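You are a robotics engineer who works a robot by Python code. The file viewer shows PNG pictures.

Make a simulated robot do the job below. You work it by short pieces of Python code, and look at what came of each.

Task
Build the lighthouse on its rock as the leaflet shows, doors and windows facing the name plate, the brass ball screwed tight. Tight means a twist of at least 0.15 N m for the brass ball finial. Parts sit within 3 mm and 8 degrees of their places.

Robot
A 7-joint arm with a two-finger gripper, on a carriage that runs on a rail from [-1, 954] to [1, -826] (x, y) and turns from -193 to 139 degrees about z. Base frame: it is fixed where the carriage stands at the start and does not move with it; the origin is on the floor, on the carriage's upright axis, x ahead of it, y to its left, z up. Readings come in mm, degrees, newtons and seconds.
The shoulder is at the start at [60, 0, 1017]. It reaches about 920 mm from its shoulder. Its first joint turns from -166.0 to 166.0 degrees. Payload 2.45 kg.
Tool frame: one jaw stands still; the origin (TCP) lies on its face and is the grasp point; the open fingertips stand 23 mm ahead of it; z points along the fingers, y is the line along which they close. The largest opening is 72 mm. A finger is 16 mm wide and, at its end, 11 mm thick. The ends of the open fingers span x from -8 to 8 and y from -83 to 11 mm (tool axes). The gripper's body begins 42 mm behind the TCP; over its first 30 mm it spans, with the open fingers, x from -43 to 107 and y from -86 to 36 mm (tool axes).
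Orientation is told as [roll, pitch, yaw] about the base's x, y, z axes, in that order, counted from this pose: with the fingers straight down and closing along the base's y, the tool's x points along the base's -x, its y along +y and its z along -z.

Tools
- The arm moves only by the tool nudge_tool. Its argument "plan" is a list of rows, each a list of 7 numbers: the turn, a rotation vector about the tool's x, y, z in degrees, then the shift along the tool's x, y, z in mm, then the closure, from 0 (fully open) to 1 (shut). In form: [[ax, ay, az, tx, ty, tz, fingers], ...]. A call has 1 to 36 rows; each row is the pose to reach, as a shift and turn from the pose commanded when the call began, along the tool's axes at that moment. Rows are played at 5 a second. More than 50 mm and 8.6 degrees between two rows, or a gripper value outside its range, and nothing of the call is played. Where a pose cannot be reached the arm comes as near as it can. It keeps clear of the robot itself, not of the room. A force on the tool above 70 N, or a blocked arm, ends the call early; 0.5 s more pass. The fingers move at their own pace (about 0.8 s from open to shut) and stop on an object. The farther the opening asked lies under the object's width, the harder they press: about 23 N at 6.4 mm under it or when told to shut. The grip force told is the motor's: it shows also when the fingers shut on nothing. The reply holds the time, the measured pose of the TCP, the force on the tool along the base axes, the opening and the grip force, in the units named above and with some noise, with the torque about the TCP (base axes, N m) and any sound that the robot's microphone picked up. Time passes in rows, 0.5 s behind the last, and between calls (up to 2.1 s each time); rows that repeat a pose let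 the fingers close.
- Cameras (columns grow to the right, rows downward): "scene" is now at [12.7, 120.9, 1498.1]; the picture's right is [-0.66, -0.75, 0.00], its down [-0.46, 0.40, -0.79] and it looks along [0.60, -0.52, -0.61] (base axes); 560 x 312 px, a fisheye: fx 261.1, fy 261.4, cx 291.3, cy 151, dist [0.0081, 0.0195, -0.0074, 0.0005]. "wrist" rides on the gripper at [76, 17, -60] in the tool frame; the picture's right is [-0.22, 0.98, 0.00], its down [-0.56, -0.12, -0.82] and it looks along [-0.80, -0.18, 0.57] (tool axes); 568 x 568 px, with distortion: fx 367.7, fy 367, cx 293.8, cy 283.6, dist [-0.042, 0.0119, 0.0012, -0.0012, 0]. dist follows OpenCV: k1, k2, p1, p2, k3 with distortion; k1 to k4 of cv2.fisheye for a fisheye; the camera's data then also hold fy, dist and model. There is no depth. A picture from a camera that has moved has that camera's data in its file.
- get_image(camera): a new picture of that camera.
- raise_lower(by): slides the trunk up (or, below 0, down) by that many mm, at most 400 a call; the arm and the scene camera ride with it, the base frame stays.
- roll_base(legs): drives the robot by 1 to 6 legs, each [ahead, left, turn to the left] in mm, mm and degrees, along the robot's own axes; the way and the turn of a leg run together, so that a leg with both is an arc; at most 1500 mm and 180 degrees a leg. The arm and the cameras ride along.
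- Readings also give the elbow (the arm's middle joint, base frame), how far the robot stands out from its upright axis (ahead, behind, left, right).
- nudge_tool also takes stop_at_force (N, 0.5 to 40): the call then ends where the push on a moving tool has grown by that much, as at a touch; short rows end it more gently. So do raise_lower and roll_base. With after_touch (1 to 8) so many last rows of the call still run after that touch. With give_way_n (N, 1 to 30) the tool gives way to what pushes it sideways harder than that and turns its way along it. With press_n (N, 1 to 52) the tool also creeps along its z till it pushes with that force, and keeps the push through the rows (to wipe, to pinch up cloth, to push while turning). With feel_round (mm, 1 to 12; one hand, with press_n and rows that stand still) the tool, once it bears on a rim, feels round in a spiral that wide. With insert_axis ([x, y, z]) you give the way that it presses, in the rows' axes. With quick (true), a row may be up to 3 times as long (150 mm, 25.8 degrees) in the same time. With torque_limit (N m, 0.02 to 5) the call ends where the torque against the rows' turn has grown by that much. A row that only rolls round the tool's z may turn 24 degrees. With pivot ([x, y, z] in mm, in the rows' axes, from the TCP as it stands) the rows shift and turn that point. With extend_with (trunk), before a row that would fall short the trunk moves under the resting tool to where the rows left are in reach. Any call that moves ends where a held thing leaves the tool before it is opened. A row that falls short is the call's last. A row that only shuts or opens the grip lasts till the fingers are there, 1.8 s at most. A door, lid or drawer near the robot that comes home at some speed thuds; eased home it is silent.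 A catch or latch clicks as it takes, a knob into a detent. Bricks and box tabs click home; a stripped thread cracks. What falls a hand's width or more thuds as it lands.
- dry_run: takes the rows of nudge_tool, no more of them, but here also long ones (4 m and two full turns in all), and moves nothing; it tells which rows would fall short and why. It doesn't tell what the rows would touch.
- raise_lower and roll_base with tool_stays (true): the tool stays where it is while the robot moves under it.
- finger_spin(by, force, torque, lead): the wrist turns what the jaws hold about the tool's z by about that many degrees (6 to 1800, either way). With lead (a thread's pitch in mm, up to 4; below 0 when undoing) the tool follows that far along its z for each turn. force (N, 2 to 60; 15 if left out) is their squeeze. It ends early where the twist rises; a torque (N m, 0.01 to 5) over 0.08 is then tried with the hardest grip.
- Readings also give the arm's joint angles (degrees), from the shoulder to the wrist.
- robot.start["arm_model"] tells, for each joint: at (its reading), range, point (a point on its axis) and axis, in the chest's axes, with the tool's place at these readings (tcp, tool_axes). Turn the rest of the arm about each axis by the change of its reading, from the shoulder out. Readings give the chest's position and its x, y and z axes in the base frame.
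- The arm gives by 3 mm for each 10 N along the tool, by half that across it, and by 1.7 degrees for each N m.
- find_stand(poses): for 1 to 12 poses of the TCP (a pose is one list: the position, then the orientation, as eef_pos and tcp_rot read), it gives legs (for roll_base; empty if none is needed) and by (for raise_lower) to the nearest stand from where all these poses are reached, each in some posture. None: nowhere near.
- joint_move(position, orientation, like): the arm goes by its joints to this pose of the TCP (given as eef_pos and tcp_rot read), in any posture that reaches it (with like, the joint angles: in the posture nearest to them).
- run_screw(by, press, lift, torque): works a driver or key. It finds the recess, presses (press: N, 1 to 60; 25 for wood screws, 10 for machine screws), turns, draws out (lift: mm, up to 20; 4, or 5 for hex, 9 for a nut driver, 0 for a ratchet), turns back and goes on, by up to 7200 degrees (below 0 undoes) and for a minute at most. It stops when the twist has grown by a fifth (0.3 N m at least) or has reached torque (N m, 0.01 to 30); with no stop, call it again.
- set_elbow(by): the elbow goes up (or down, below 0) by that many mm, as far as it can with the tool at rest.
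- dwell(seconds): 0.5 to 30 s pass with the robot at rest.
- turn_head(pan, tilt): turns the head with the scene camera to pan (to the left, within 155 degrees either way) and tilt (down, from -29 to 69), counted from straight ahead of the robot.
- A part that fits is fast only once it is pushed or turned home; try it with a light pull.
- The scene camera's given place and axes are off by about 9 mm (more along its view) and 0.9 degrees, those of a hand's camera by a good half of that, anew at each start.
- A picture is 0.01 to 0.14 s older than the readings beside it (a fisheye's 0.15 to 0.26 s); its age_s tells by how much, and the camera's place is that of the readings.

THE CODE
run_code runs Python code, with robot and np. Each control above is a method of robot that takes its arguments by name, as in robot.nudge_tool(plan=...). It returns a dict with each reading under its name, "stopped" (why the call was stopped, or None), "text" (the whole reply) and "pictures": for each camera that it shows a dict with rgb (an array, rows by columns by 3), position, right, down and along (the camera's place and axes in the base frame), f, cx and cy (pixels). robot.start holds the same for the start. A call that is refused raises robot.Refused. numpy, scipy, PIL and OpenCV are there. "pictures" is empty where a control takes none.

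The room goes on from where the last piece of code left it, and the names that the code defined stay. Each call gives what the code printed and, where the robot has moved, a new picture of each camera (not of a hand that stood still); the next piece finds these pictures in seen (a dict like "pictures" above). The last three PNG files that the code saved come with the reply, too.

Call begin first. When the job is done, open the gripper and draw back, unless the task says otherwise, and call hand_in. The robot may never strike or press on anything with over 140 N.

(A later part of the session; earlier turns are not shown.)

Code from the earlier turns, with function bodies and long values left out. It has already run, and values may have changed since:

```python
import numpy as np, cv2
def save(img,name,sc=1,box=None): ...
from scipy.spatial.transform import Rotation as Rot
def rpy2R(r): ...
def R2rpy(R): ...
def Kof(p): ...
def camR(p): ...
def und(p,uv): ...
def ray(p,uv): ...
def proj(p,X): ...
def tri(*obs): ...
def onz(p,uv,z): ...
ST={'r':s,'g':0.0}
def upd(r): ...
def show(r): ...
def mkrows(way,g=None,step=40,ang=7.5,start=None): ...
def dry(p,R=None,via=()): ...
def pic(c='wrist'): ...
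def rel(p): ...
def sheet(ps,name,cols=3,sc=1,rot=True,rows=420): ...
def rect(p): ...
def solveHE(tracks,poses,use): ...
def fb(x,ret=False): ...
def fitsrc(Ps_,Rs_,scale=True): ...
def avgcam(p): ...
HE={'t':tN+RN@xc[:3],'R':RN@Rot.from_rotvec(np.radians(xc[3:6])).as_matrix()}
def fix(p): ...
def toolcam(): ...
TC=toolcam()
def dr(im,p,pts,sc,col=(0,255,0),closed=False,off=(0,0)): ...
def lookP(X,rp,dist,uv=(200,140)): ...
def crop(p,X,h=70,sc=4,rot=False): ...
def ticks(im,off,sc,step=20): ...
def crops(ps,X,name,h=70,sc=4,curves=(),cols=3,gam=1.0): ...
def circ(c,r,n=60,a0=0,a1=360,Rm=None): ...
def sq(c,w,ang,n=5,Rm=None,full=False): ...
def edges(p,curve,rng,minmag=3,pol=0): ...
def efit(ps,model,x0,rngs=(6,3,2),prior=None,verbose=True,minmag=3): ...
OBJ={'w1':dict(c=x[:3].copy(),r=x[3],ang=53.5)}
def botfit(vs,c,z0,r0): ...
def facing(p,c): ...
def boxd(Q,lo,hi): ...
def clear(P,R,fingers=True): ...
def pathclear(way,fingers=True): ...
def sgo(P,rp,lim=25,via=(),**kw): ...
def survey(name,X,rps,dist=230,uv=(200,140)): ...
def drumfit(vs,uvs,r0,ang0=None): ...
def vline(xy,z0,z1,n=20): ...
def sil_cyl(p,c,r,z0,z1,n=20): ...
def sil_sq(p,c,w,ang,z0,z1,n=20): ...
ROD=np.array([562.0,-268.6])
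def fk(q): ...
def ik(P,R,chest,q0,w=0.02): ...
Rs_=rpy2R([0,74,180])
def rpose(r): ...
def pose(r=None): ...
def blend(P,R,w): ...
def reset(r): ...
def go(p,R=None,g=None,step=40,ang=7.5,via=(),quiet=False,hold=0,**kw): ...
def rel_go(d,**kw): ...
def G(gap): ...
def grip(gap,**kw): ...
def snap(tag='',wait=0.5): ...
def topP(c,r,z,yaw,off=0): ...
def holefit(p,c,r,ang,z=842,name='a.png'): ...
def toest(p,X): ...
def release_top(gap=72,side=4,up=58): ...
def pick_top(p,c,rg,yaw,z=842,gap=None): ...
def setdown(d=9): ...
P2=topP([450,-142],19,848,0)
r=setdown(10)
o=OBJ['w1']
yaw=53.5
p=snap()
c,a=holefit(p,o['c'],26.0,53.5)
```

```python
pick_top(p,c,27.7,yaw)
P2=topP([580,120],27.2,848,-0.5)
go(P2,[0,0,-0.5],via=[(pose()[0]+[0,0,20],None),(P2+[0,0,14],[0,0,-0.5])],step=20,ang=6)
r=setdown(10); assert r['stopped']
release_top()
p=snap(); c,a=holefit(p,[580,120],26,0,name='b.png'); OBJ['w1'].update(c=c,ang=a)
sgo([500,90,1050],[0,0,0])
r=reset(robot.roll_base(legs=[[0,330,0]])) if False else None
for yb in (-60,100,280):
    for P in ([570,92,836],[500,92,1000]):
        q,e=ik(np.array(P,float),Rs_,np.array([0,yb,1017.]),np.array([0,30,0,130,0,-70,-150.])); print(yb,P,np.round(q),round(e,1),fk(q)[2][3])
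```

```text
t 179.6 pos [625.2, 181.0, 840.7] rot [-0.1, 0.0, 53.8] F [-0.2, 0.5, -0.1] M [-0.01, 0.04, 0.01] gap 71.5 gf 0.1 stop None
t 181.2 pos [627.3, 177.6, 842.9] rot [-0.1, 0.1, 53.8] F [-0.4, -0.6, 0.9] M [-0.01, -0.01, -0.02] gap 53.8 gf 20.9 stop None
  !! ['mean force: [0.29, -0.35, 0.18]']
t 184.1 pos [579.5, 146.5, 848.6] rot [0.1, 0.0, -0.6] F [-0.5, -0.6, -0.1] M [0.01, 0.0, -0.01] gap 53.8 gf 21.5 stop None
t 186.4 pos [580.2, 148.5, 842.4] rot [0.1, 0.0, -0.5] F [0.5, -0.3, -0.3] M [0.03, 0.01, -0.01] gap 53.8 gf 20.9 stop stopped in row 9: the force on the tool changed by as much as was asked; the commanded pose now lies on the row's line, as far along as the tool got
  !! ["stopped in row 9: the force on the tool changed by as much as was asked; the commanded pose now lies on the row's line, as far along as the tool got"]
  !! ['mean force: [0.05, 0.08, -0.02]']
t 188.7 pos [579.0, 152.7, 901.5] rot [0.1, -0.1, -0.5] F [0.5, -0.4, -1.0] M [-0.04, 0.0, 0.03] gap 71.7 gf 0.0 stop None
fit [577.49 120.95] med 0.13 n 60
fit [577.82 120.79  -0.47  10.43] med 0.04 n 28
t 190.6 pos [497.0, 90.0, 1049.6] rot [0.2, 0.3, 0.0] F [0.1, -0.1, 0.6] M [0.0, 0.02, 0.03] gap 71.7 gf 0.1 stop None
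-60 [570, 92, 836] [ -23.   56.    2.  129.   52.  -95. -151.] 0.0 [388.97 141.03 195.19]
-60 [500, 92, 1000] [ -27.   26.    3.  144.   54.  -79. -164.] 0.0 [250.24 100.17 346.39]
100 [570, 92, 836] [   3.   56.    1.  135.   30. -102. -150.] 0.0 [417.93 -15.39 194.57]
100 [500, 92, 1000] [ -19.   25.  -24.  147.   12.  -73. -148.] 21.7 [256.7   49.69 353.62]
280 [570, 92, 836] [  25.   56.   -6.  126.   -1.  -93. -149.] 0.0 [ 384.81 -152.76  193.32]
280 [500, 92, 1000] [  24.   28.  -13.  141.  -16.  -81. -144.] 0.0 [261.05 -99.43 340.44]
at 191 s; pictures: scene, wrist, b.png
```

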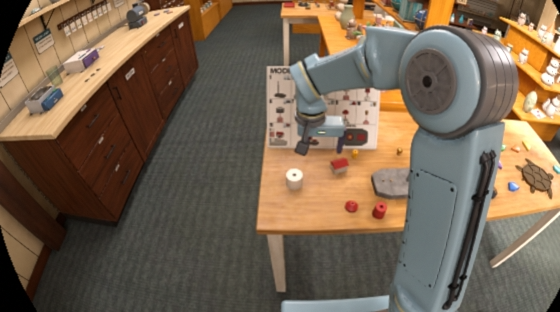

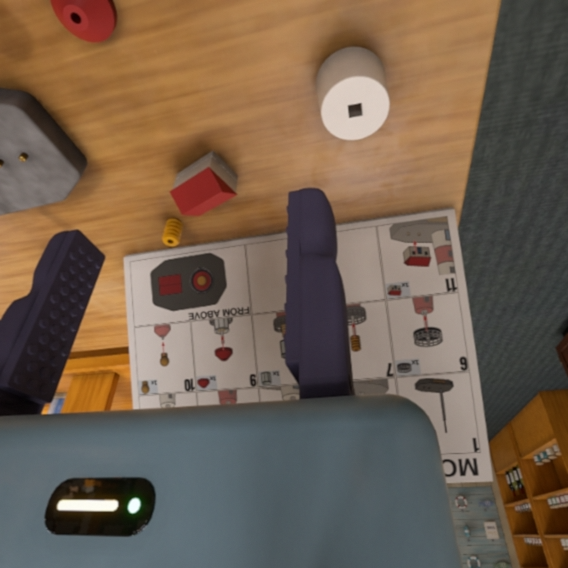

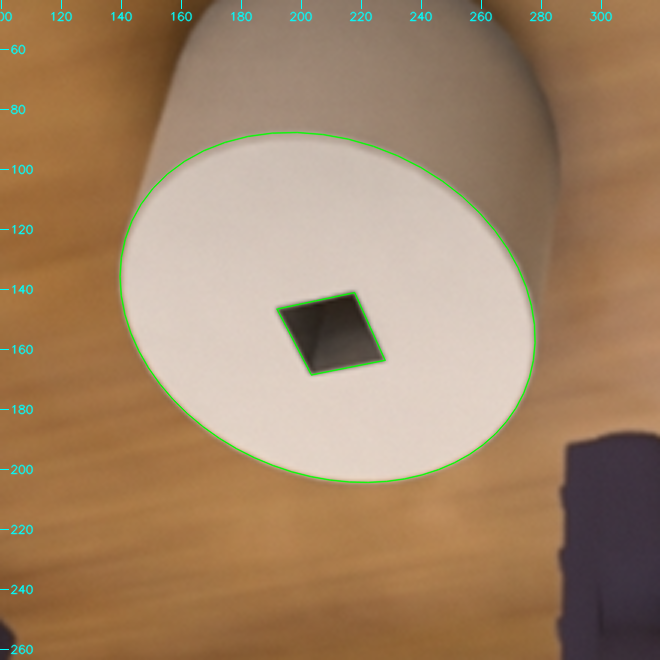

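```python
r=reset(robot.roll_base(legs=[[0,360,0]],tool_stays=True)); show(r); print(r['chest position'],r['joint angles'])
r=reset(robot.joint_move(position=[540,92,1000],orientation=[0,74,180],like=[24,28,-13,138,-16,-81,-144])); print(r['text'])
```

```text
t 198.6 pos [498.6, 87.1, 1049.3] rot [0.1, 0.3, 0.0] F [0.1, -0.5, -0.1] M [-0.01, -0.03, 0.0] gap 71.7 gf 0.0 stop None
[-0.2, 295.5, 1016.6] [30.8, 23.1, 7.2, 100.0, -21.8, 67.4, -40.8]
time: 203.6
eef_pos: [540.1, 93.1, 999.7]
tcp_rot: [0.5, 73.9, -179.8]
ft_force: [-1.0, 0.3, 0.7]
moment: [0.02, 0.01, 0.01]
finger_gap: 71.7
grasp_force: 0.1
joint angles: [20.4, 30.8, -16.0, 133.1, -17.6, -76.7, -140.7]
elbow: [280.9, 199.8, 1345.8]
trunk travel left (down, up): [-499.0, 91.0]
robot x, y, heading: [0.7, 297.1, -0.3]
stands out: [565.0, 228.0, 868.0, 1333.0]
chest position: [-0.2, 295.5, 1016.1]
chest axes: [[1.0, -0.0014, 0.0], [0.0014, 1.0, 0.0], [0.0, 0.0, 1.0]]
head pan, tilt: [0.0, 45.0]
at 204 s; pictures: scene, wrist
```

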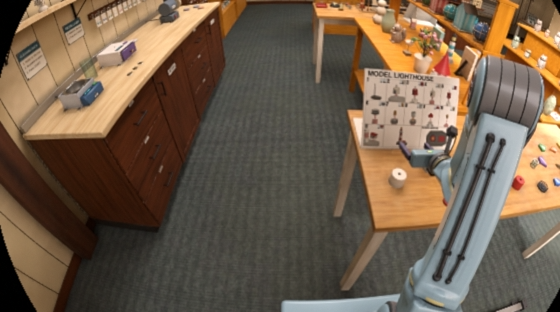

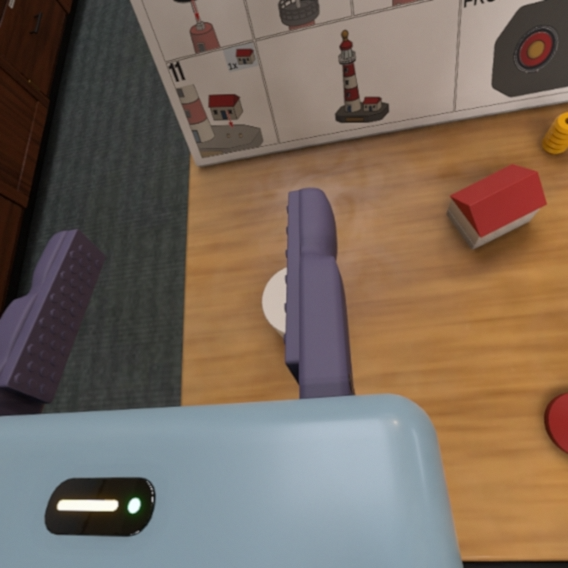

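```python
A=74
def sideR(yaw=0,a=None): return rpy2R([0,A if a is None else a,180+yaw])
def sideP(c,r,ztcp,yaw=0,off=0,fw=10,a=None):
    R=sideR(yaw,a); P=np.array([c[0],c[1],0.])+R[:,1]*(r+off)-fw*R[:,2]; P[2]=ztcp; return P
o=OBJ['w1']
go(sideP(o['c'],27.3,880,0,8),sideR(),step=25)
p=snap(); print(ST['r']['joint angles'],p['Pt'],pose()[0]); c,a=holefit(p,o['c'],26,0)
robot.turn_head(pan=-25,tilt=50); save(pic('scene'),'b.png',4,(150,50,450,280))
```

```text
t 205.0 pos [567.9, 83.8, 879.5] rot [0.2, 74.0, -179.4] F [0.2, -0.6, 0.0] M [0.01, -0.02, 0.03] gap 71.7 gf 0.0 stop None
[23.1, 50.4, -11.6, 126.1, -6.9, -89.6, -143.5] [567.8   83.35 879.62] [567.89  85.1  879.85]
fit [578.11 121.11] med 0.17 n 60
fit [577.93 121.26  -0.18  10.54] med 0.05 n 28
at 207 s; pictures: scene, wrist, a.png, b.png
```

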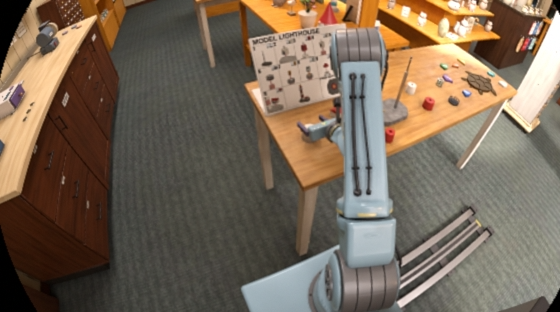

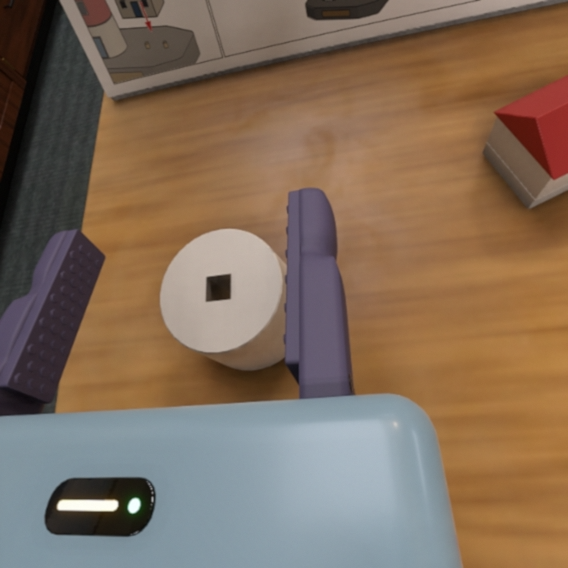

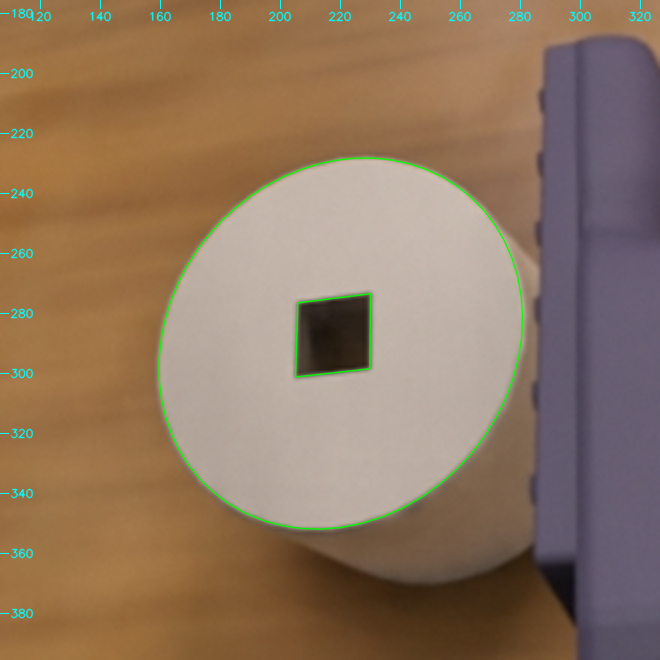

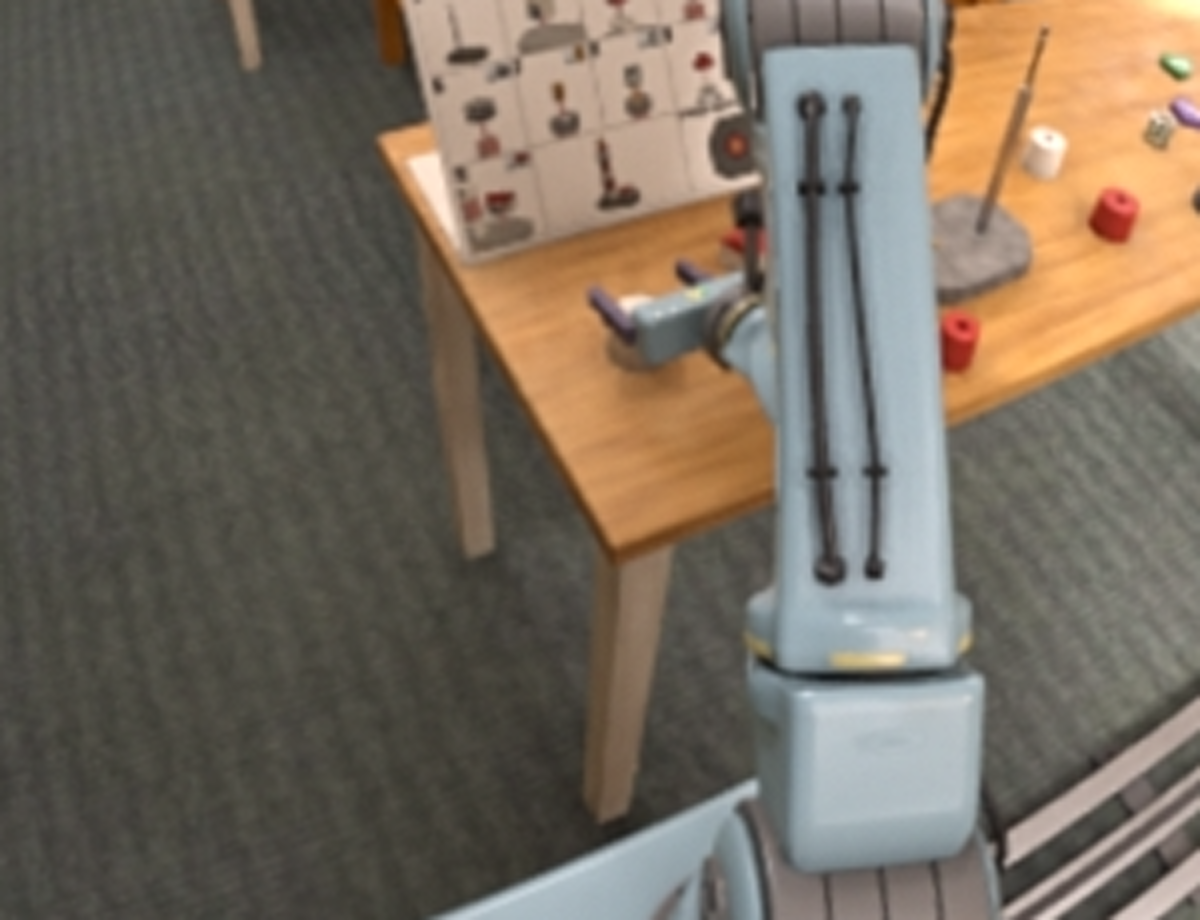

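```python
def tview(p):
    d=dict(TC); d['rgb']=p['rgb']; d.pop('fl',None); return d
def inhand(p,r,c0,ang0=0,name=None,free=True):
    # top face of a drum, in a frame at the TCP with axes of the nominal side pose
    d=tview(p); Rn=sideR(); d['position']=Rn@HE['t']; d['right'],d['down'],d['along']=(Rn@HE['R']).T
    def Rm(x): return Rot.from_rotvec(np.radians([x[3],x[4],0])).as_matrix()
    def arcs(x): return [circ(x[:3],r,30,-55,55,Rm(x)),circ(x[:3],r,30,125,235,Rm(x))]
    x=efit([d],lambda x,p:arcs(list(x)+[0,0]),c0,rngs=(10,5,2),verbose=False)
    y=efit([d],lambda y,p:sq([y[0],y[1],x[2]],y[3],y[2],n=7),[x[0],x[1],ang0,10.5],rngs=(5,2,1.5),verbose=False)
    print('inhand top',x,'hole',y)
    if name: crops([d],x,name,h=130,sc=3,curves=[circ(x,r)]+sq([y[0],y[1],x[2]],y[3],y[2],full=True))
    return x,y
ce=toest(p,c)
r=go(sideP(ce,27.3,835,0,8),sideR(),step=5,stop_at_force=6); assert not r['stopped']
go(sideP(ce,27.3,835,0,0.6),sideR())
pa=snap(); xa,ya=inhand(pa,26,[9.6,28,7])
grip(40)
pb=snap(); xb,yb=inhand(pb,26,[9.6,27,7],name='a.png'); print(ST['r']['mean force'])
```

```text
t 209.0 pos [571.2, 86.9, 835.6] rot [0.1, 74.0, -179.5] F [0.1, 0.5, -0.1] M [0.0, 0.02, -0.05] gap 71.7 gf 0.1 stop None
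t 209.4 pos [568.9, 95.0, 836.9] rot [0.4, 73.8, -179.5] F [-0.1, 0.4, -0.8] M [0.02, 0.01, -0.02] gap 71.7 gf 0.1 stop None
inhand top [10.27 27.61  4.7 ] hole [10.2  27.7  -0.32 10.66]
t 211.1 pos [569.1, 95.0, 836.8] rot [-1.1, 74.1, 179.0] F [-0.6, -0.5, 0.3] M [0.02, 0.01, -0.04] gap 52.6 gf 23.2 stop None
  !! ['mean force: [-0.05, 0.04, 0.17]']
inhand top [10.12 27.05  4.24] hole [10.1  27.08 -0.01 10.65]
[0.18, -0.28, 0.15]
at 212 s; pictures: scene, wrist, a.png
```

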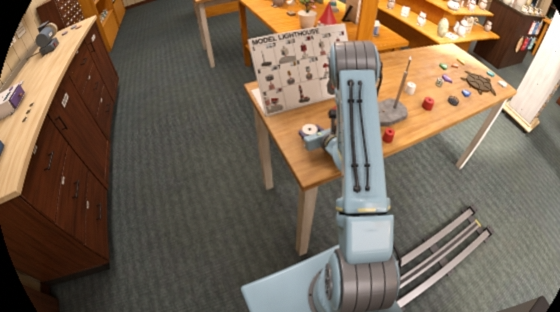

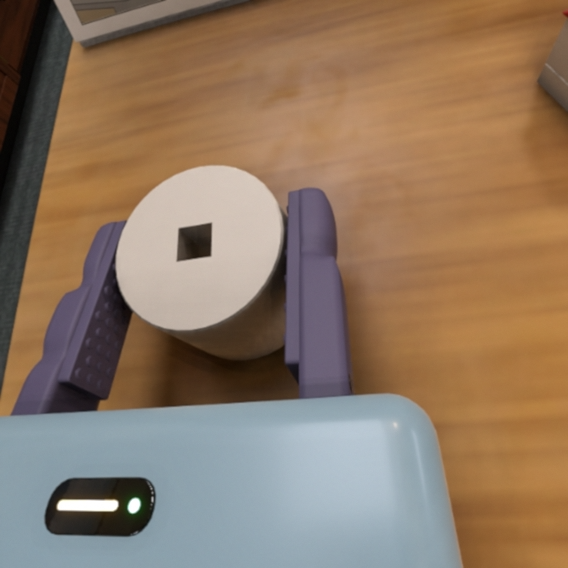

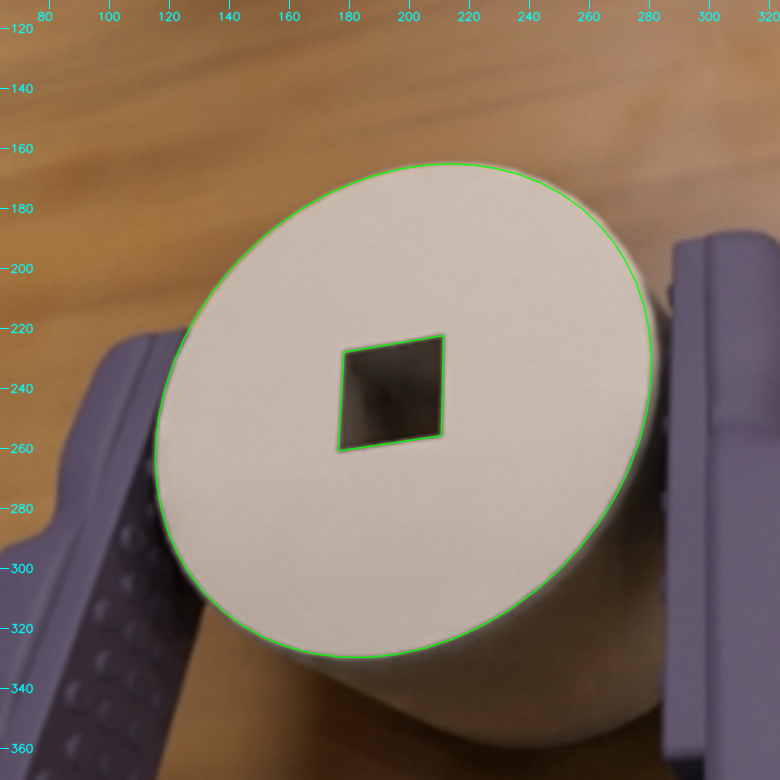

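```python
rel_go([0,0,30],step=10)
pc=snap(); xc_,yc_=inhand(pc,26,xb)
go([510,94,1135],sideR(),step=30)
r=reset(robot.roll_base(legs=[[0,-385,0]])); show(r); print(r['chest position'],r['joint angles'])
p=snap(); ST['est']=(p['Pt'],p['Rt']); xc_,yc_=inhand(p,26,xb)
im=cv2.resize(p['rgb'],None,fx=2,fy=2,interpolation=cv2.INTER_CUBIC); dr(im,p,vline(ROD,826,1069),2); save(im[:820],'a.png')
```

```text
t 212.6 pos [567.7, 94.7, 866.3] rot [-1.0, 74.0, 179.1] F [-0.3, -0.6, -0.1] M [-0.03, 0.03, -0.01] gap 52.6 gf 22.7 stop None
inhand top [10.14 27.    4.24] hole [10.1  27.08 -0.02 10.64]
t 215.5 pos [508.3, 92.8, 1135.1] rot [-1.1, 74.0, 179.0] F [0.3, 0.0, -0.8] M [-0.02, -0.02, 0.0] gap 52.6 gf 23.1 stop None
t 218.1 pos [510.6, -286.7, 1133.4] rot [-0.9, 73.9, 179.6] F [-0.7, 0.0, 0.0] M [-0.03, 0.01, -0.02] gap 52.6 gf 23.5 stop None
[0.4, -87.5, 1018.4] [18.0, 10.4, -20.6, 130.9, -39.6, -56.8, -129.5]
inhand top [10.07 27.03  4.43] hole [10.04 26.97 -0.05 10.66]
at 219 s; pictures: scene, wrist, a.png
```

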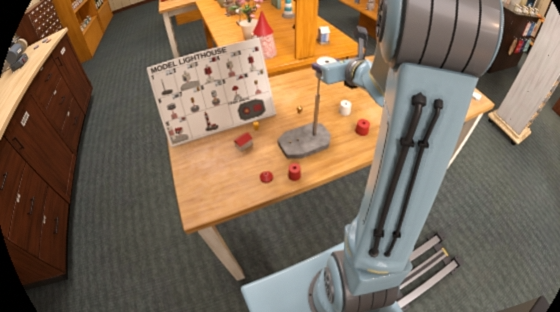

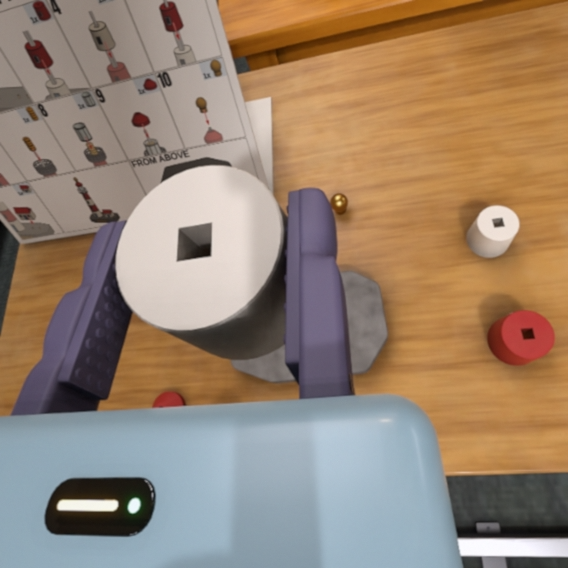

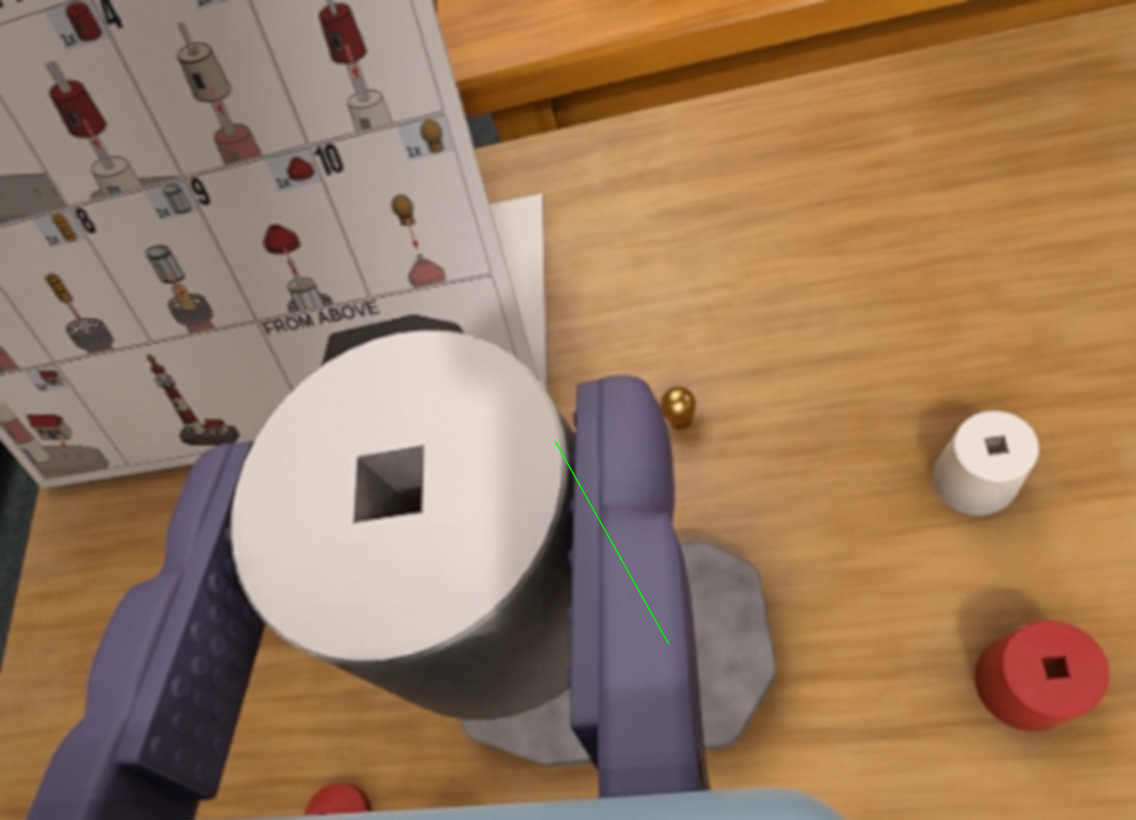

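```python
va=[]
for P in ([540,-235,1122],[485,-296,1110],[490,-296,1075]):
    go(P,sideR(),step=20); va.append(snap('rodside')); print(va[-1]['Pt']-pose()[0])
crops(va,[562,-268.6,1050],'a.png',h=80,sc=3,curves=[vline(ROD,1002,1069),circ([562,-268.6,1069],2.9)])
```

```text
t 220.0 pos [540.5, -235.6, 1122.2] rot [-0.5, 73.9, 179.4] F [0.0, 0.9, -0.6] M [-0.01, 0.0, -0.02] gap 52.6 gf 23.2 stop None
[ 0.15 -1.36  0.49]
t 222.0 pos [485.9, -295.9, 1109.1] rot [-0.5, 74.0, 179.4] F [0.9, 0.1, -0.5] M [-0.03, 0.01, 0.03] gap 52.6 gf 22.5 stop None
[-0.18  0.65  0.11]
t 223.3 pos [489.2, -295.8, 1075.3] rot [-0.4, 74.0, 179.5] F [0.0, -0.5, -0.6] M [-0.03, 0.0, 0.02] gap 52.6 gf 23.1 stop None
[-0.25 -0.06  1.08]
at 224 s; pictures: scene, wrist, a.png
```

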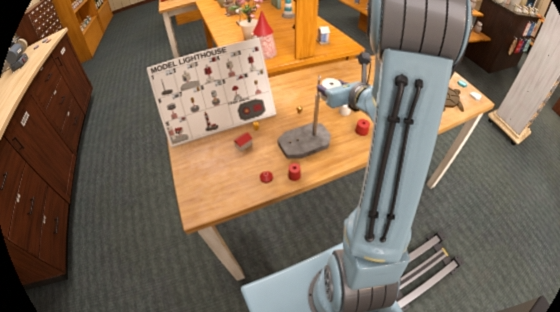

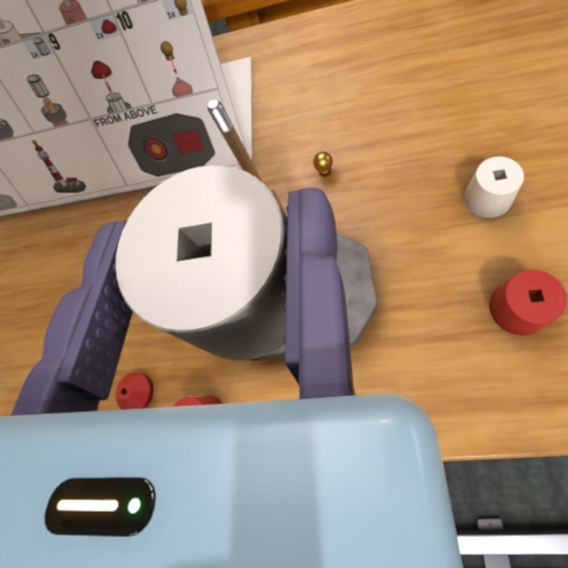

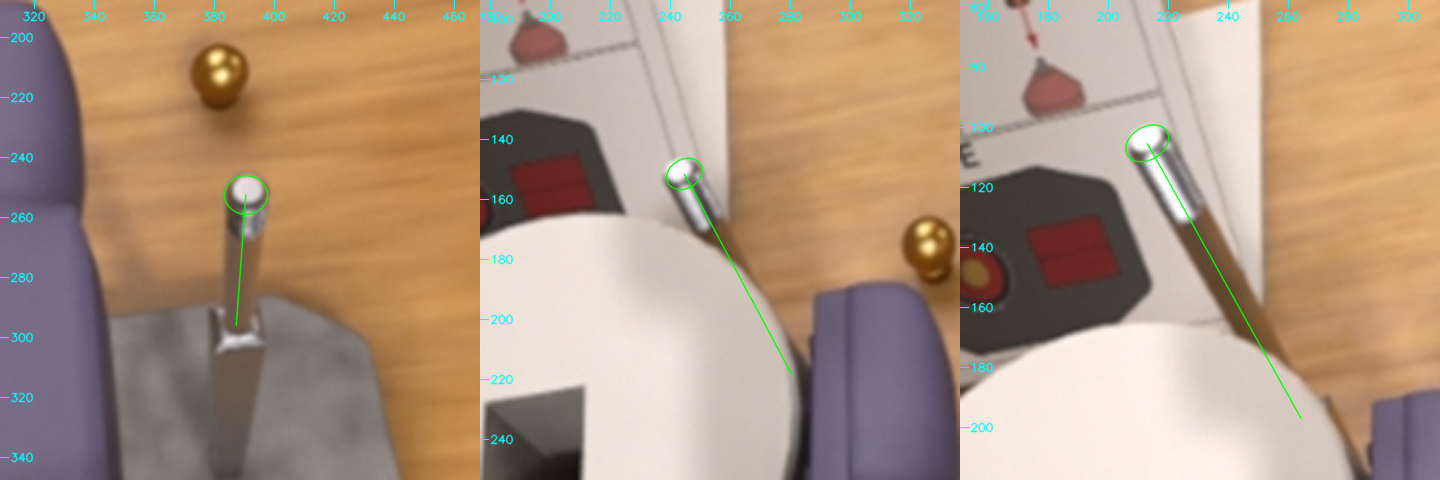

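```python
T,res=tri(*zip(va,[(391,251),(244,150),(212,104)]));print(T,res)
for p,uv in zip(va,[(391,251),(244,150),(212,104)]): print(onz(p,uv,1070),toest(p,onz(p,uv,1070)))
Te=np.mean([toest(p,onz(p,uv,1070)) for p,uv in zip(va,[(391,251),(244,150),(212,104)])],0)
H=np.array([10.07,27.03,4.4])
Pabove=np.r_[Te[:2]-H[:2],1114]
go(Pabove,sideR(),via=[([490,-296,1122],None),(Pabove+[0,0,8],None)],step=20)
p=snap(); print(p['Pt'],pose()[0],ST['r']['mean force'])
r=rel_go([0,0,-20],step=2,stop_at_force=2.5)
if not r['stopped']: r=rel_go([0,0,-32],step=4,stop_at_force=2.5)
p=snap(); print(p['Pt'],pose()[0],ST['r']['mean force'])
crops([p],pose()[0]+H,'a.png',h=50,sc=7)
```

```text
[ 562.16 -268.66 1069.76] [0.23 0.09 0.23]
[ 562.21 -268.82 1070.  ] [ 562.16 -267.5  1069.57]
[ 562.03 -268.66 1070.  ] [ 562.19 -269.29 1069.87]
[ 561.61 -268.7  1070.  ] [ 561.83 -268.57 1068.92]
t 225.7 pos [551.9, -295.8, 1114.6] rot [-0.6, 74.0, 179.3] F [0.2, 0.4, 0.1] M [0.02, 0.01, 0.01] gap 52.6 gf 23.3 stop None
[ 552.72 -295.81 1114.65] [ 551.96 -295.58 1114.18] [-0.28, 0.33, -0.68]
t 228.6 pos [551.1, -296.2, 1094.0] rot [-0.8, 73.9, 179.2] F [0.1, -0.3, -0.2] M [0.01, 0.03, -0.02] gap 52.6 gf 22.4 stop None
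t 230.7 pos [551.8, -295.1, 1062.0] rot [-0.6, 74.0, 179.2] F [0.0, -0.3, -0.9] M [-0.03, -0.02, 0.0] gap 52.6 gf 22.7 stop None
[ 551.94 -294.64 1062.05] [ 551.92 -295.44 1062.13] [0.23, -0.11, -0.62]
at 231 s; pictures: scene, wrist, a.png
```

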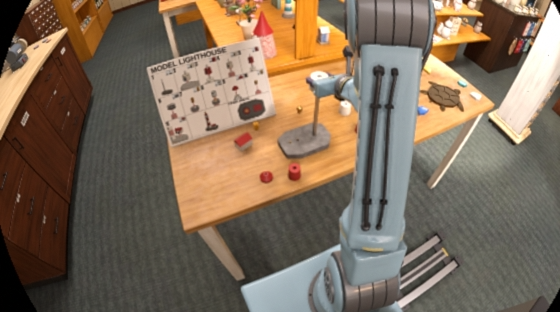

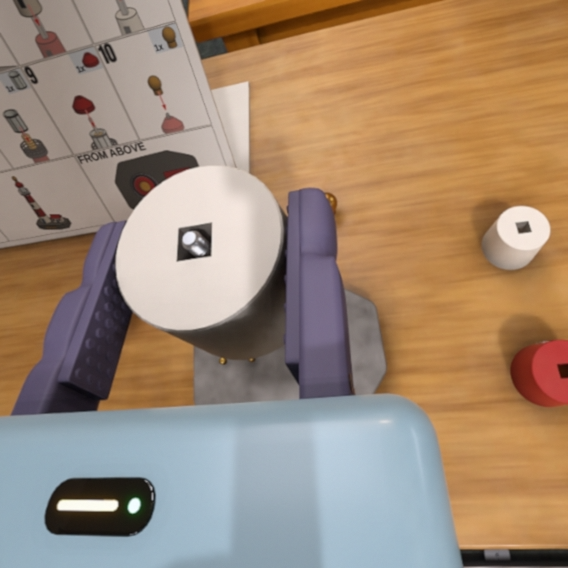

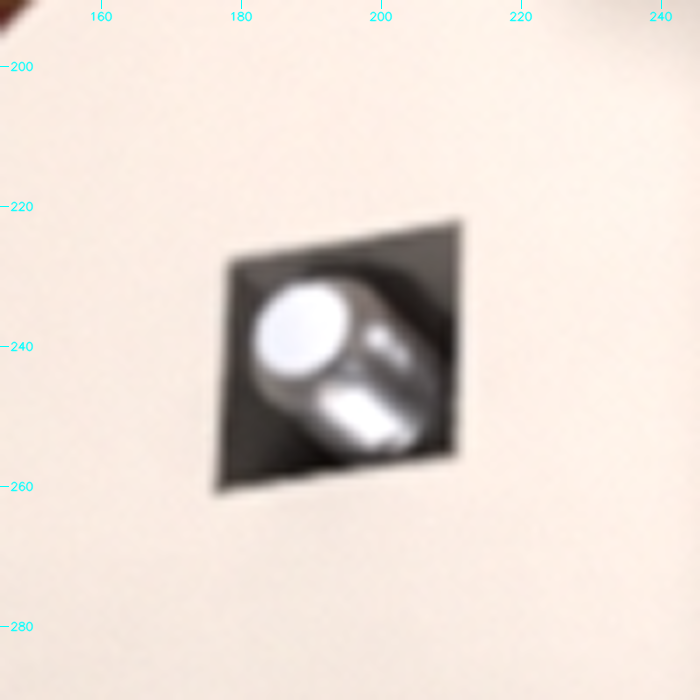

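```python
def sview(p):
    d=tview(p); Rn=sideR(); d['position']=Rn@HE['t']; d['right'],d['down'],d['along']=(Rn@HE['R']).T; return d
x_,y_=inhand(p,26,H)
t_=onz(sview(p),(188.7,237.5),1069.8-pose()[0][2]); print(t_, t_[:2]-y_[:2])
d=t_[:2]-y_[:2]
rel_go([d[0],d[1],-17],step=5,stop_at_force=3)
r=rel_go([0,0,-20],step=2,stop_at_force=4)
p=snap(); print(p['Pt'],pose()[0],ST['r']['mean force']); x_,y_=inhand(p,26,H)
```

```text
inhand top [10.12 27.16  4.25] hole [10.13 27.05 -0.16 10.65]
[ 9.75 26.94  7.67] [-0.38 -0.11]
t 232.4 pos [551.3, -295.7, 1045.6] rot [-0.6, 74.1, 179.2] F [-0.9, 0.6, -1.4] M [-0.01, 0.04, 0.0] gap 52.6 gf 23.0 stop None
t 234.4 pos [552.2, -294.7, 1037.1] rot [-0.7, 74.1, 179.2] F [0.7, -0.5, 0.2] M [-0.01, 0.0, 0.02] gap 52.6 gf 22.8 stop stopped in row 7: the force on the tool changed by as much as was asked; the commanded pose now lies on the row's line, as far along as the tool got
  !! ["stopped in row 7: the force on the tool changed by as much as was asked; the commanded pose now lies on the row's line, as far along as the tool got"]
[ 551.82 -294.38 1037.06] [ 552.2 -294.7 1037.1] [0.12, 0.26, -0.09]
inhand top [10.05 27.06  4.4 ] hole [10.03 26.99  0.22 10.64]
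at 235 s; pictures: scene, wrist
```

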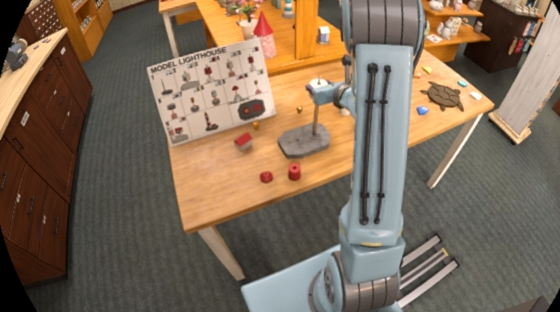

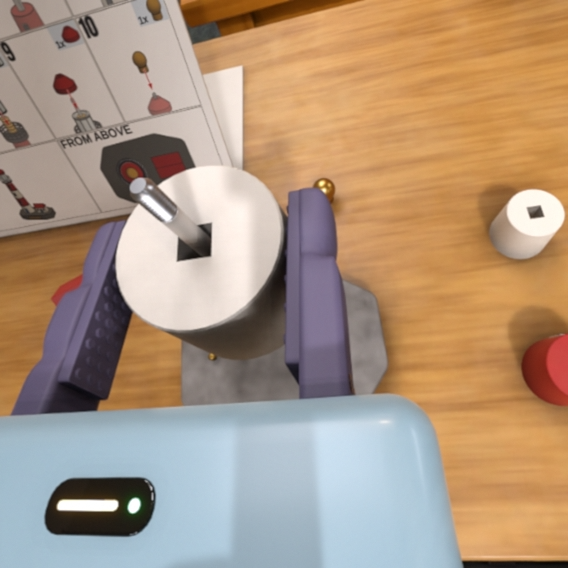

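```python
def rodinhand(p,z0,z1,square=False,c0=None,name=None):
    d=sview(p); c0=H[:2] if c0 is None else c0
    m=(lambda x,q:sil_sq(q,x,9.7,0,z0,z1)) if square else (lambda x,q:sil_cyl(q,x,2.85,z0,z1))
    x=efit([d],m,c0,rngs=(4,2),prior=lambda y:0.3*(y-c0)); return x
d=sview(p)
im,off=crop(d,H+[0,0,12],60,6)
for c_ in sil_cyl(d,H,2.85,4,33)+[circ([H[0],H[1],1069.8-1037],2.2)]: dr(im,d,c_,6,off=off)
ticks(im,off,6,10); save(im,'a.png')
for i in range(3):
    rel_go([0,0,-0.8],quiet=True); r=upd(robot.dwell(seconds=1)); print(r['eef_pos'],r['mean force'],r['moment'])
    if r['mean force'][2]>4: break
```

```text
[552.2, -294.3, 1036.1] [1.32, -0.14, 1.94] [0.01, -0.13, -0.03]
[552.3, -294.2, 1036.0] [1.7, -0.23, 2.15] [0.03, -0.14, -0.04]
[552.6, -295.3, 1033.8] [1.13, -0.23, -0.96] [0.01, -0.03, -0.04]
at 239 s; pictures: scene, wrist, a.png
```

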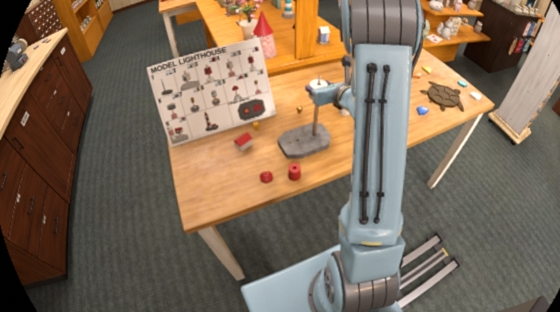

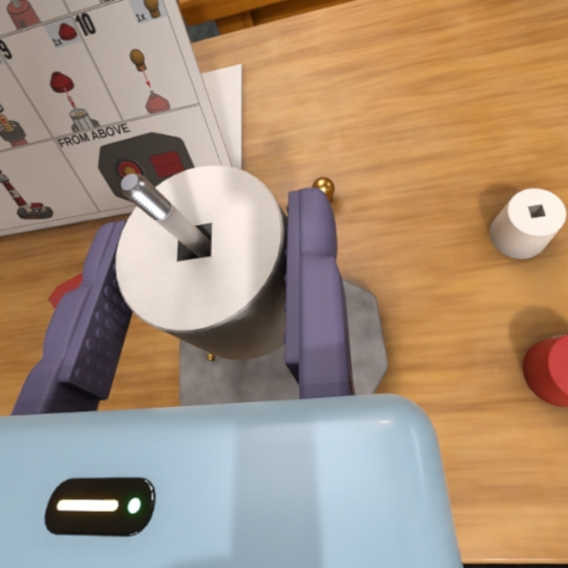

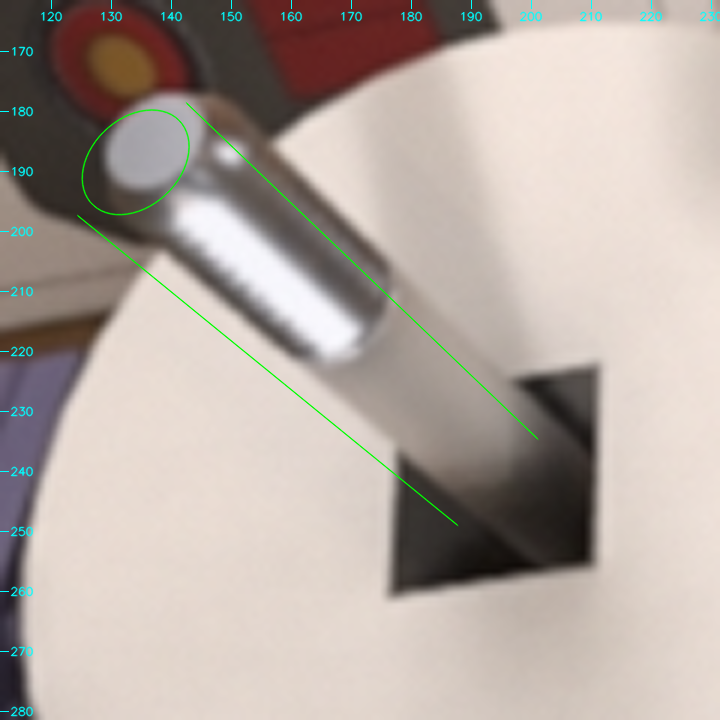

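```python
import io,contextlib
def qgo(d,**kw):
    with contextlib.redirect_stdout(io.StringIO()): return rel_go(d,**kw)
def mf(t=0.8):
    r=upd(robot.dwell(seconds=t)); return np.array(r['mean force'])
def slide(zto,stepz=15,lim=5,gain=0.25):
    while pose()[0][2]>zto+0.2:
        dz=min(stepz,pose()[0][2]-zto); P0,R_=pose()
        r=qgo([0,0,-dz],step=3,stop_at_force=lim)
        if r['stopped']: ST['est']=(np.r_[P0[:2],pose()[0][2]],R_)
        F=mf(); print(np.round(pose()[0],1),r['eef_pos'],'F',F,'M',ST['r']['moment'],'STOP' if r['stopped'] else '')
        if r['stopped']: return False
        if np.linalg.norm(F[:2])>0.6: qgo(np.r_[np.clip(F[:2]*gain,-0.7,0.7),0])
    return True
qgo([0.6,-0.3,0]); print(mf())
ok=slide(985)
p=snap(); x_,y_=inhand(p,26,H)
```

```text
[-0.06  0.38 -0.84]
[ 552.8 -295.  1019.7] [552.2, -295.6, 1018.7] F [0.88 2.38 0.66] M [0.1, -0.03, 0.04] 
[ 553.  -294.4 1004.7] [551.9, -295.4, 1003.7] F [-0.09 -0.38 -0.78] M [-0.01, 0.0, -0.02] 
[ 553.  -294.4  989.7] [552.1, -293.7, 989.7] F [ 0.08 -0.05 -0.88] M [-0.04, 0.02, 0.02] 
[ 553.  -294.4  985. ] [554.3, -295.0, 984.1] F [ 0.19  0.25 -0.85] M [-0.01, -0.01, -0.01] 
inhand top [10.   27.06  4.39] hole [ 9.38 26.41  0.1   9.67]
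at 249 s; pictures: scene, wrist
```

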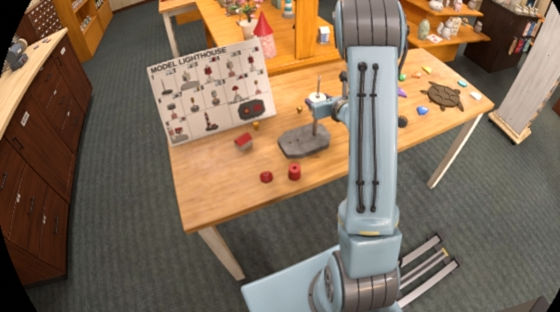

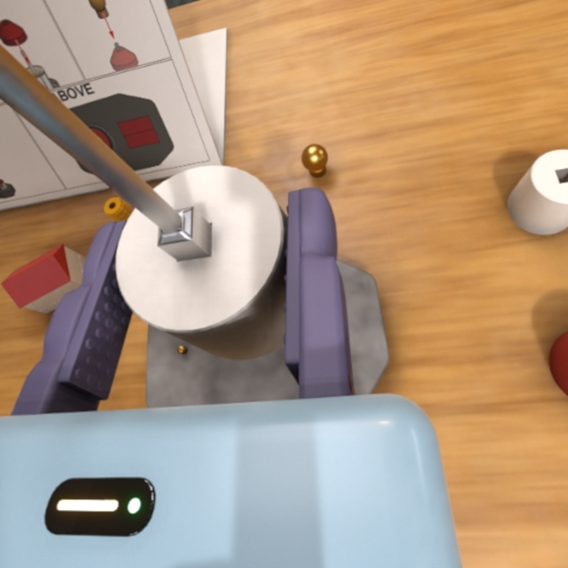

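```python
ok=slide(872)
if ok:
    P0,R_=pose(); r=qgo([0,0,-14],step=1,stop_at_force=4); show(r); print(mf())
p=snap(); print(p['Pt'],pose()[0]); x_,y_=inhand(p,26,H)
```

```text
[ 553.  -294.4  970. ] [552.7, -296.0, 969.5] F [ 0.26  0.2  -0.63] M [0.01, 0.0, 0.0] 
[ 553.  -294.4  955. ] [552.3, -295.6, 955.3] F [-0.08  0.11 -0.71] M [-0.03, -0.01, 0.02] 
[ 553.  -294.4  940. ] [552.2, -295.4, 939.3] F [0.92 2.32 0.86] M [0.09, -0.01, 0.0] 
[ 553.3 -293.8  925. ] [554.7, -295.5, 924.0] F [ 0.3   0.06 -0.56] M [-0.01, 0.0, 0.02] 
[ 553.3 -293.8  910. ] [552.7, -295.2, 909.6] F [ 0.46  0.14 -0.58] M [-0.04, 0.0, 0.03] 
[ 553.3 -293.8  895. ] [553.8, -294.7, 895.0] F [ 0.03 -0.43 -0.84] M [-0.04, 0.0, -0.04] 
[ 553.3 -293.8  880. ] [552.8, -294.5, 878.3] F [ 0.01  0.28 -0.78] M [-0.03, 0.02, 0.02] 
[ 553.3 -293.8  872. ] [553.5, -295.3, 871.6] F [ 0.02  0.13 -0.66] M [0.02, 0.02, -0.01] 
t 268.9 pos [553.5, -295.2, 861.9] rot [-0.9, 74.2, 179.1] F [0.1, 1.1, 0.4] M [0.02, 0.0, -0.02] gap 52.6 gf 22.7 stop stopped in row 10: the force on the tool changed by as much as was asked; the commanded pose now lies on the row's line, as far along as the tool got
[-0.2  -0.16  0.29]
[ 553.44 -295.34  862.63] [ 553.5 -295.2  861.9]
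inhand top [10.08 26.97  4.4 ] hole [10.68 27.69  0.14 12.24]
at 270 s; pictures: scene, wrist
```

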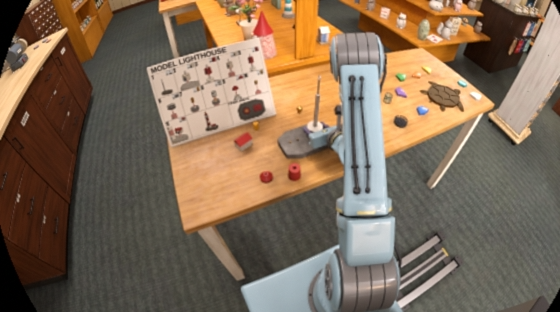

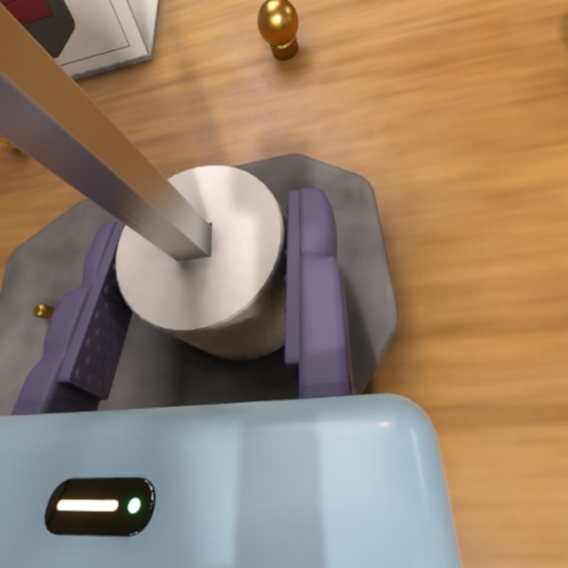

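```python
def release_side(up=25,back=62):
    grip(72,quiet=True); P,R=pose(); P1=P+R[:,1]*6
    return go(P1+[-back,0,up],R,via=[(P1,R),(P1+[-15,0,10],R)],step=20)
release_side(up=40)
r=reset(robot.roll_base(legs=[[0,-190,0]])); show(r); print(r['chest position'],r['joint angles'])
o=OBJ['r2']
go(sideP(o['c'],24.6,880,0,8),sideR(),step=25)
p=snap(); ST['est']=p['est']=(p['Pt'],p['Rt']); c,a=holefit(p,o['c'],23.35,0)
```

```text
!! ['mean force: [0.2, -0.35, 0.11]']
t 272.7 pos [493.0, -301.5, 903.0] rot [0.8, 73.8, -179.4] F [0.6, 0.2, -0.3] M [0.01, -0.01, 0.01] gap 72.0 gf 0.0 stop None
t 274.4 pos [491.8, -489.4, 902.9] rot [0.8, 73.9, -179.4] F [-0.2, 1.2, -0.6] M [-0.03, 0.02, 0.0] gap 72.0 gf 0.1 stop None
[-0.4, -274.9, 1016.3] [27.3, 45.9, -14.8, 138.3, -8.2, -99.7, -143.1]
t 275.2 pos [520.4, -489.2, 879.5] rot [0.7, 73.9, -179.3] F [-0.9, -0.1, -0.4] M [-0.04, 0.02, -0.01] gap 72.0 gf 0.2 stop None
fit [ 528.87 -456.49] med 0.48 n 57
fit [ 528.76 -456.45   -0.18   10.5 ] med 0.03 n 28
at 276 s; pictures: scene, wrist, a.png
```

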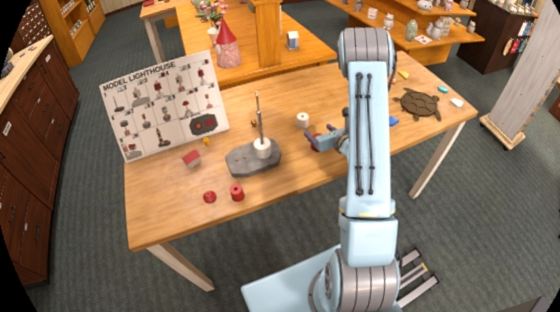

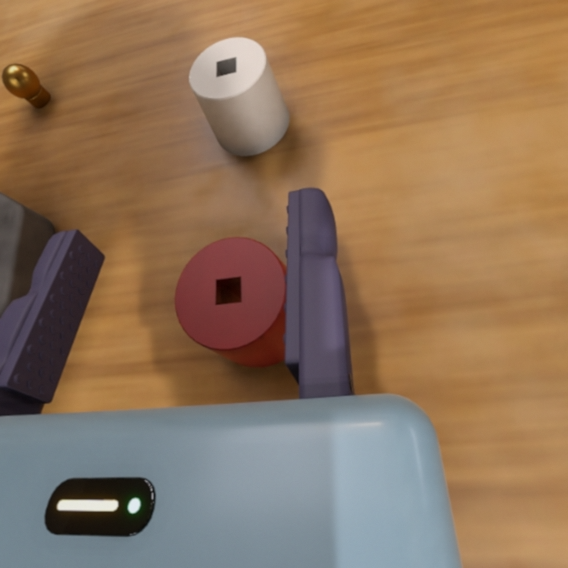

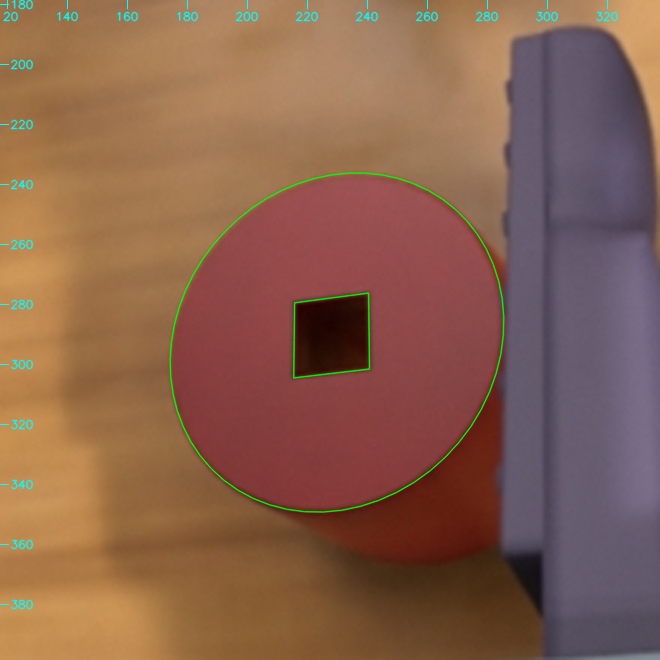

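```python
def side_pick(p,c,rt,rg):
    ce=toest(p,c)
    r=go(sideP(ce,rg,835.5,0,8),sideR(),step=5,stop_at_force=6); assert not r['stopped']
    go(sideP(ce,rg,835.5,0,0.6),sideR(),quiet=True)
    pa=snap(); xa,ya=inhand(pa,rt,[9.6,rg+.6,6])
    grip(2*rg-14)
    rel_go([0,0,30],step=10,quiet=True)
    pb=snap(); xb,yb=inhand(pb,rt,xa,name='b.png'); return np.r_[yb[:2],xb[2]],yb[2]
H,Ha=side_pick(p,c,23.35,24.6)
go([510,-481,1135],sideR(),step=30)
r=reset(robot.roll_base(legs=[[0,190,0]])); show(r); print(r['chest position'],r['joint angles'])
def rodviews():
    va=[]
    for P in ([540,-235,1122],[485,-293,1110],[490,-293,1075]):
        go(P,sideR(),step=20,quiet=True); va.append(snap('rodside'))
    crops(va,[562,-268.6,1065],'a.png',h=30,sc=8,curves=[circ([562,-268.6,1069.8],2.2)]); return va
va=rodviews()
```

```text
t 278.0 pos [521.5, -488.2, 836.9] rot [-0.8, 74.0, 179.5] F [-0.3, 0.0, 1.1] M [0.0, -0.01, 0.01] gap 72.0 gf 0.0 stop None
inhand top [10.91 26.43  4.48] hole [10.86 26.57 -0.58 10.73]
t 280.3 pos [519.0, -481.4, 835.8] rot [-1.0, 74.1, 179.3] F [0.5, -0.1, 0.4] M [0.03, -0.03, -0.03] gap 47.7 gf 22.7 stop None
  !! ['mean force: [0.09, 0.04, 0.12]']
inhand top [10.84 24.23  4.53] hole [10.77 24.52 -0.67 10.67]
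t 284.6 pos [508.4, -479.1, 1136.4] rot [-0.8, 74.1, 179.4] F [-0.2, -0.3, -0.1] M [0.0, -0.01, 0.02] gap 47.7 gf 22.7 stop None
t 286.0 pos [508.2, -287.3, 1137.3] rot [-0.4, 74.0, 179.9] F [0.4, 1.9, -0.2] M [-0.01, 0.02, -0.05] gap 47.7 gf 22.8 stop None
[0.1, -84.4, 1017.5] [14.6, 10.4, -25.0, 130.8, -40.4, -57.7, -128.0]
at 292 s; pictures: scene, wrist, b.png, a.png
```

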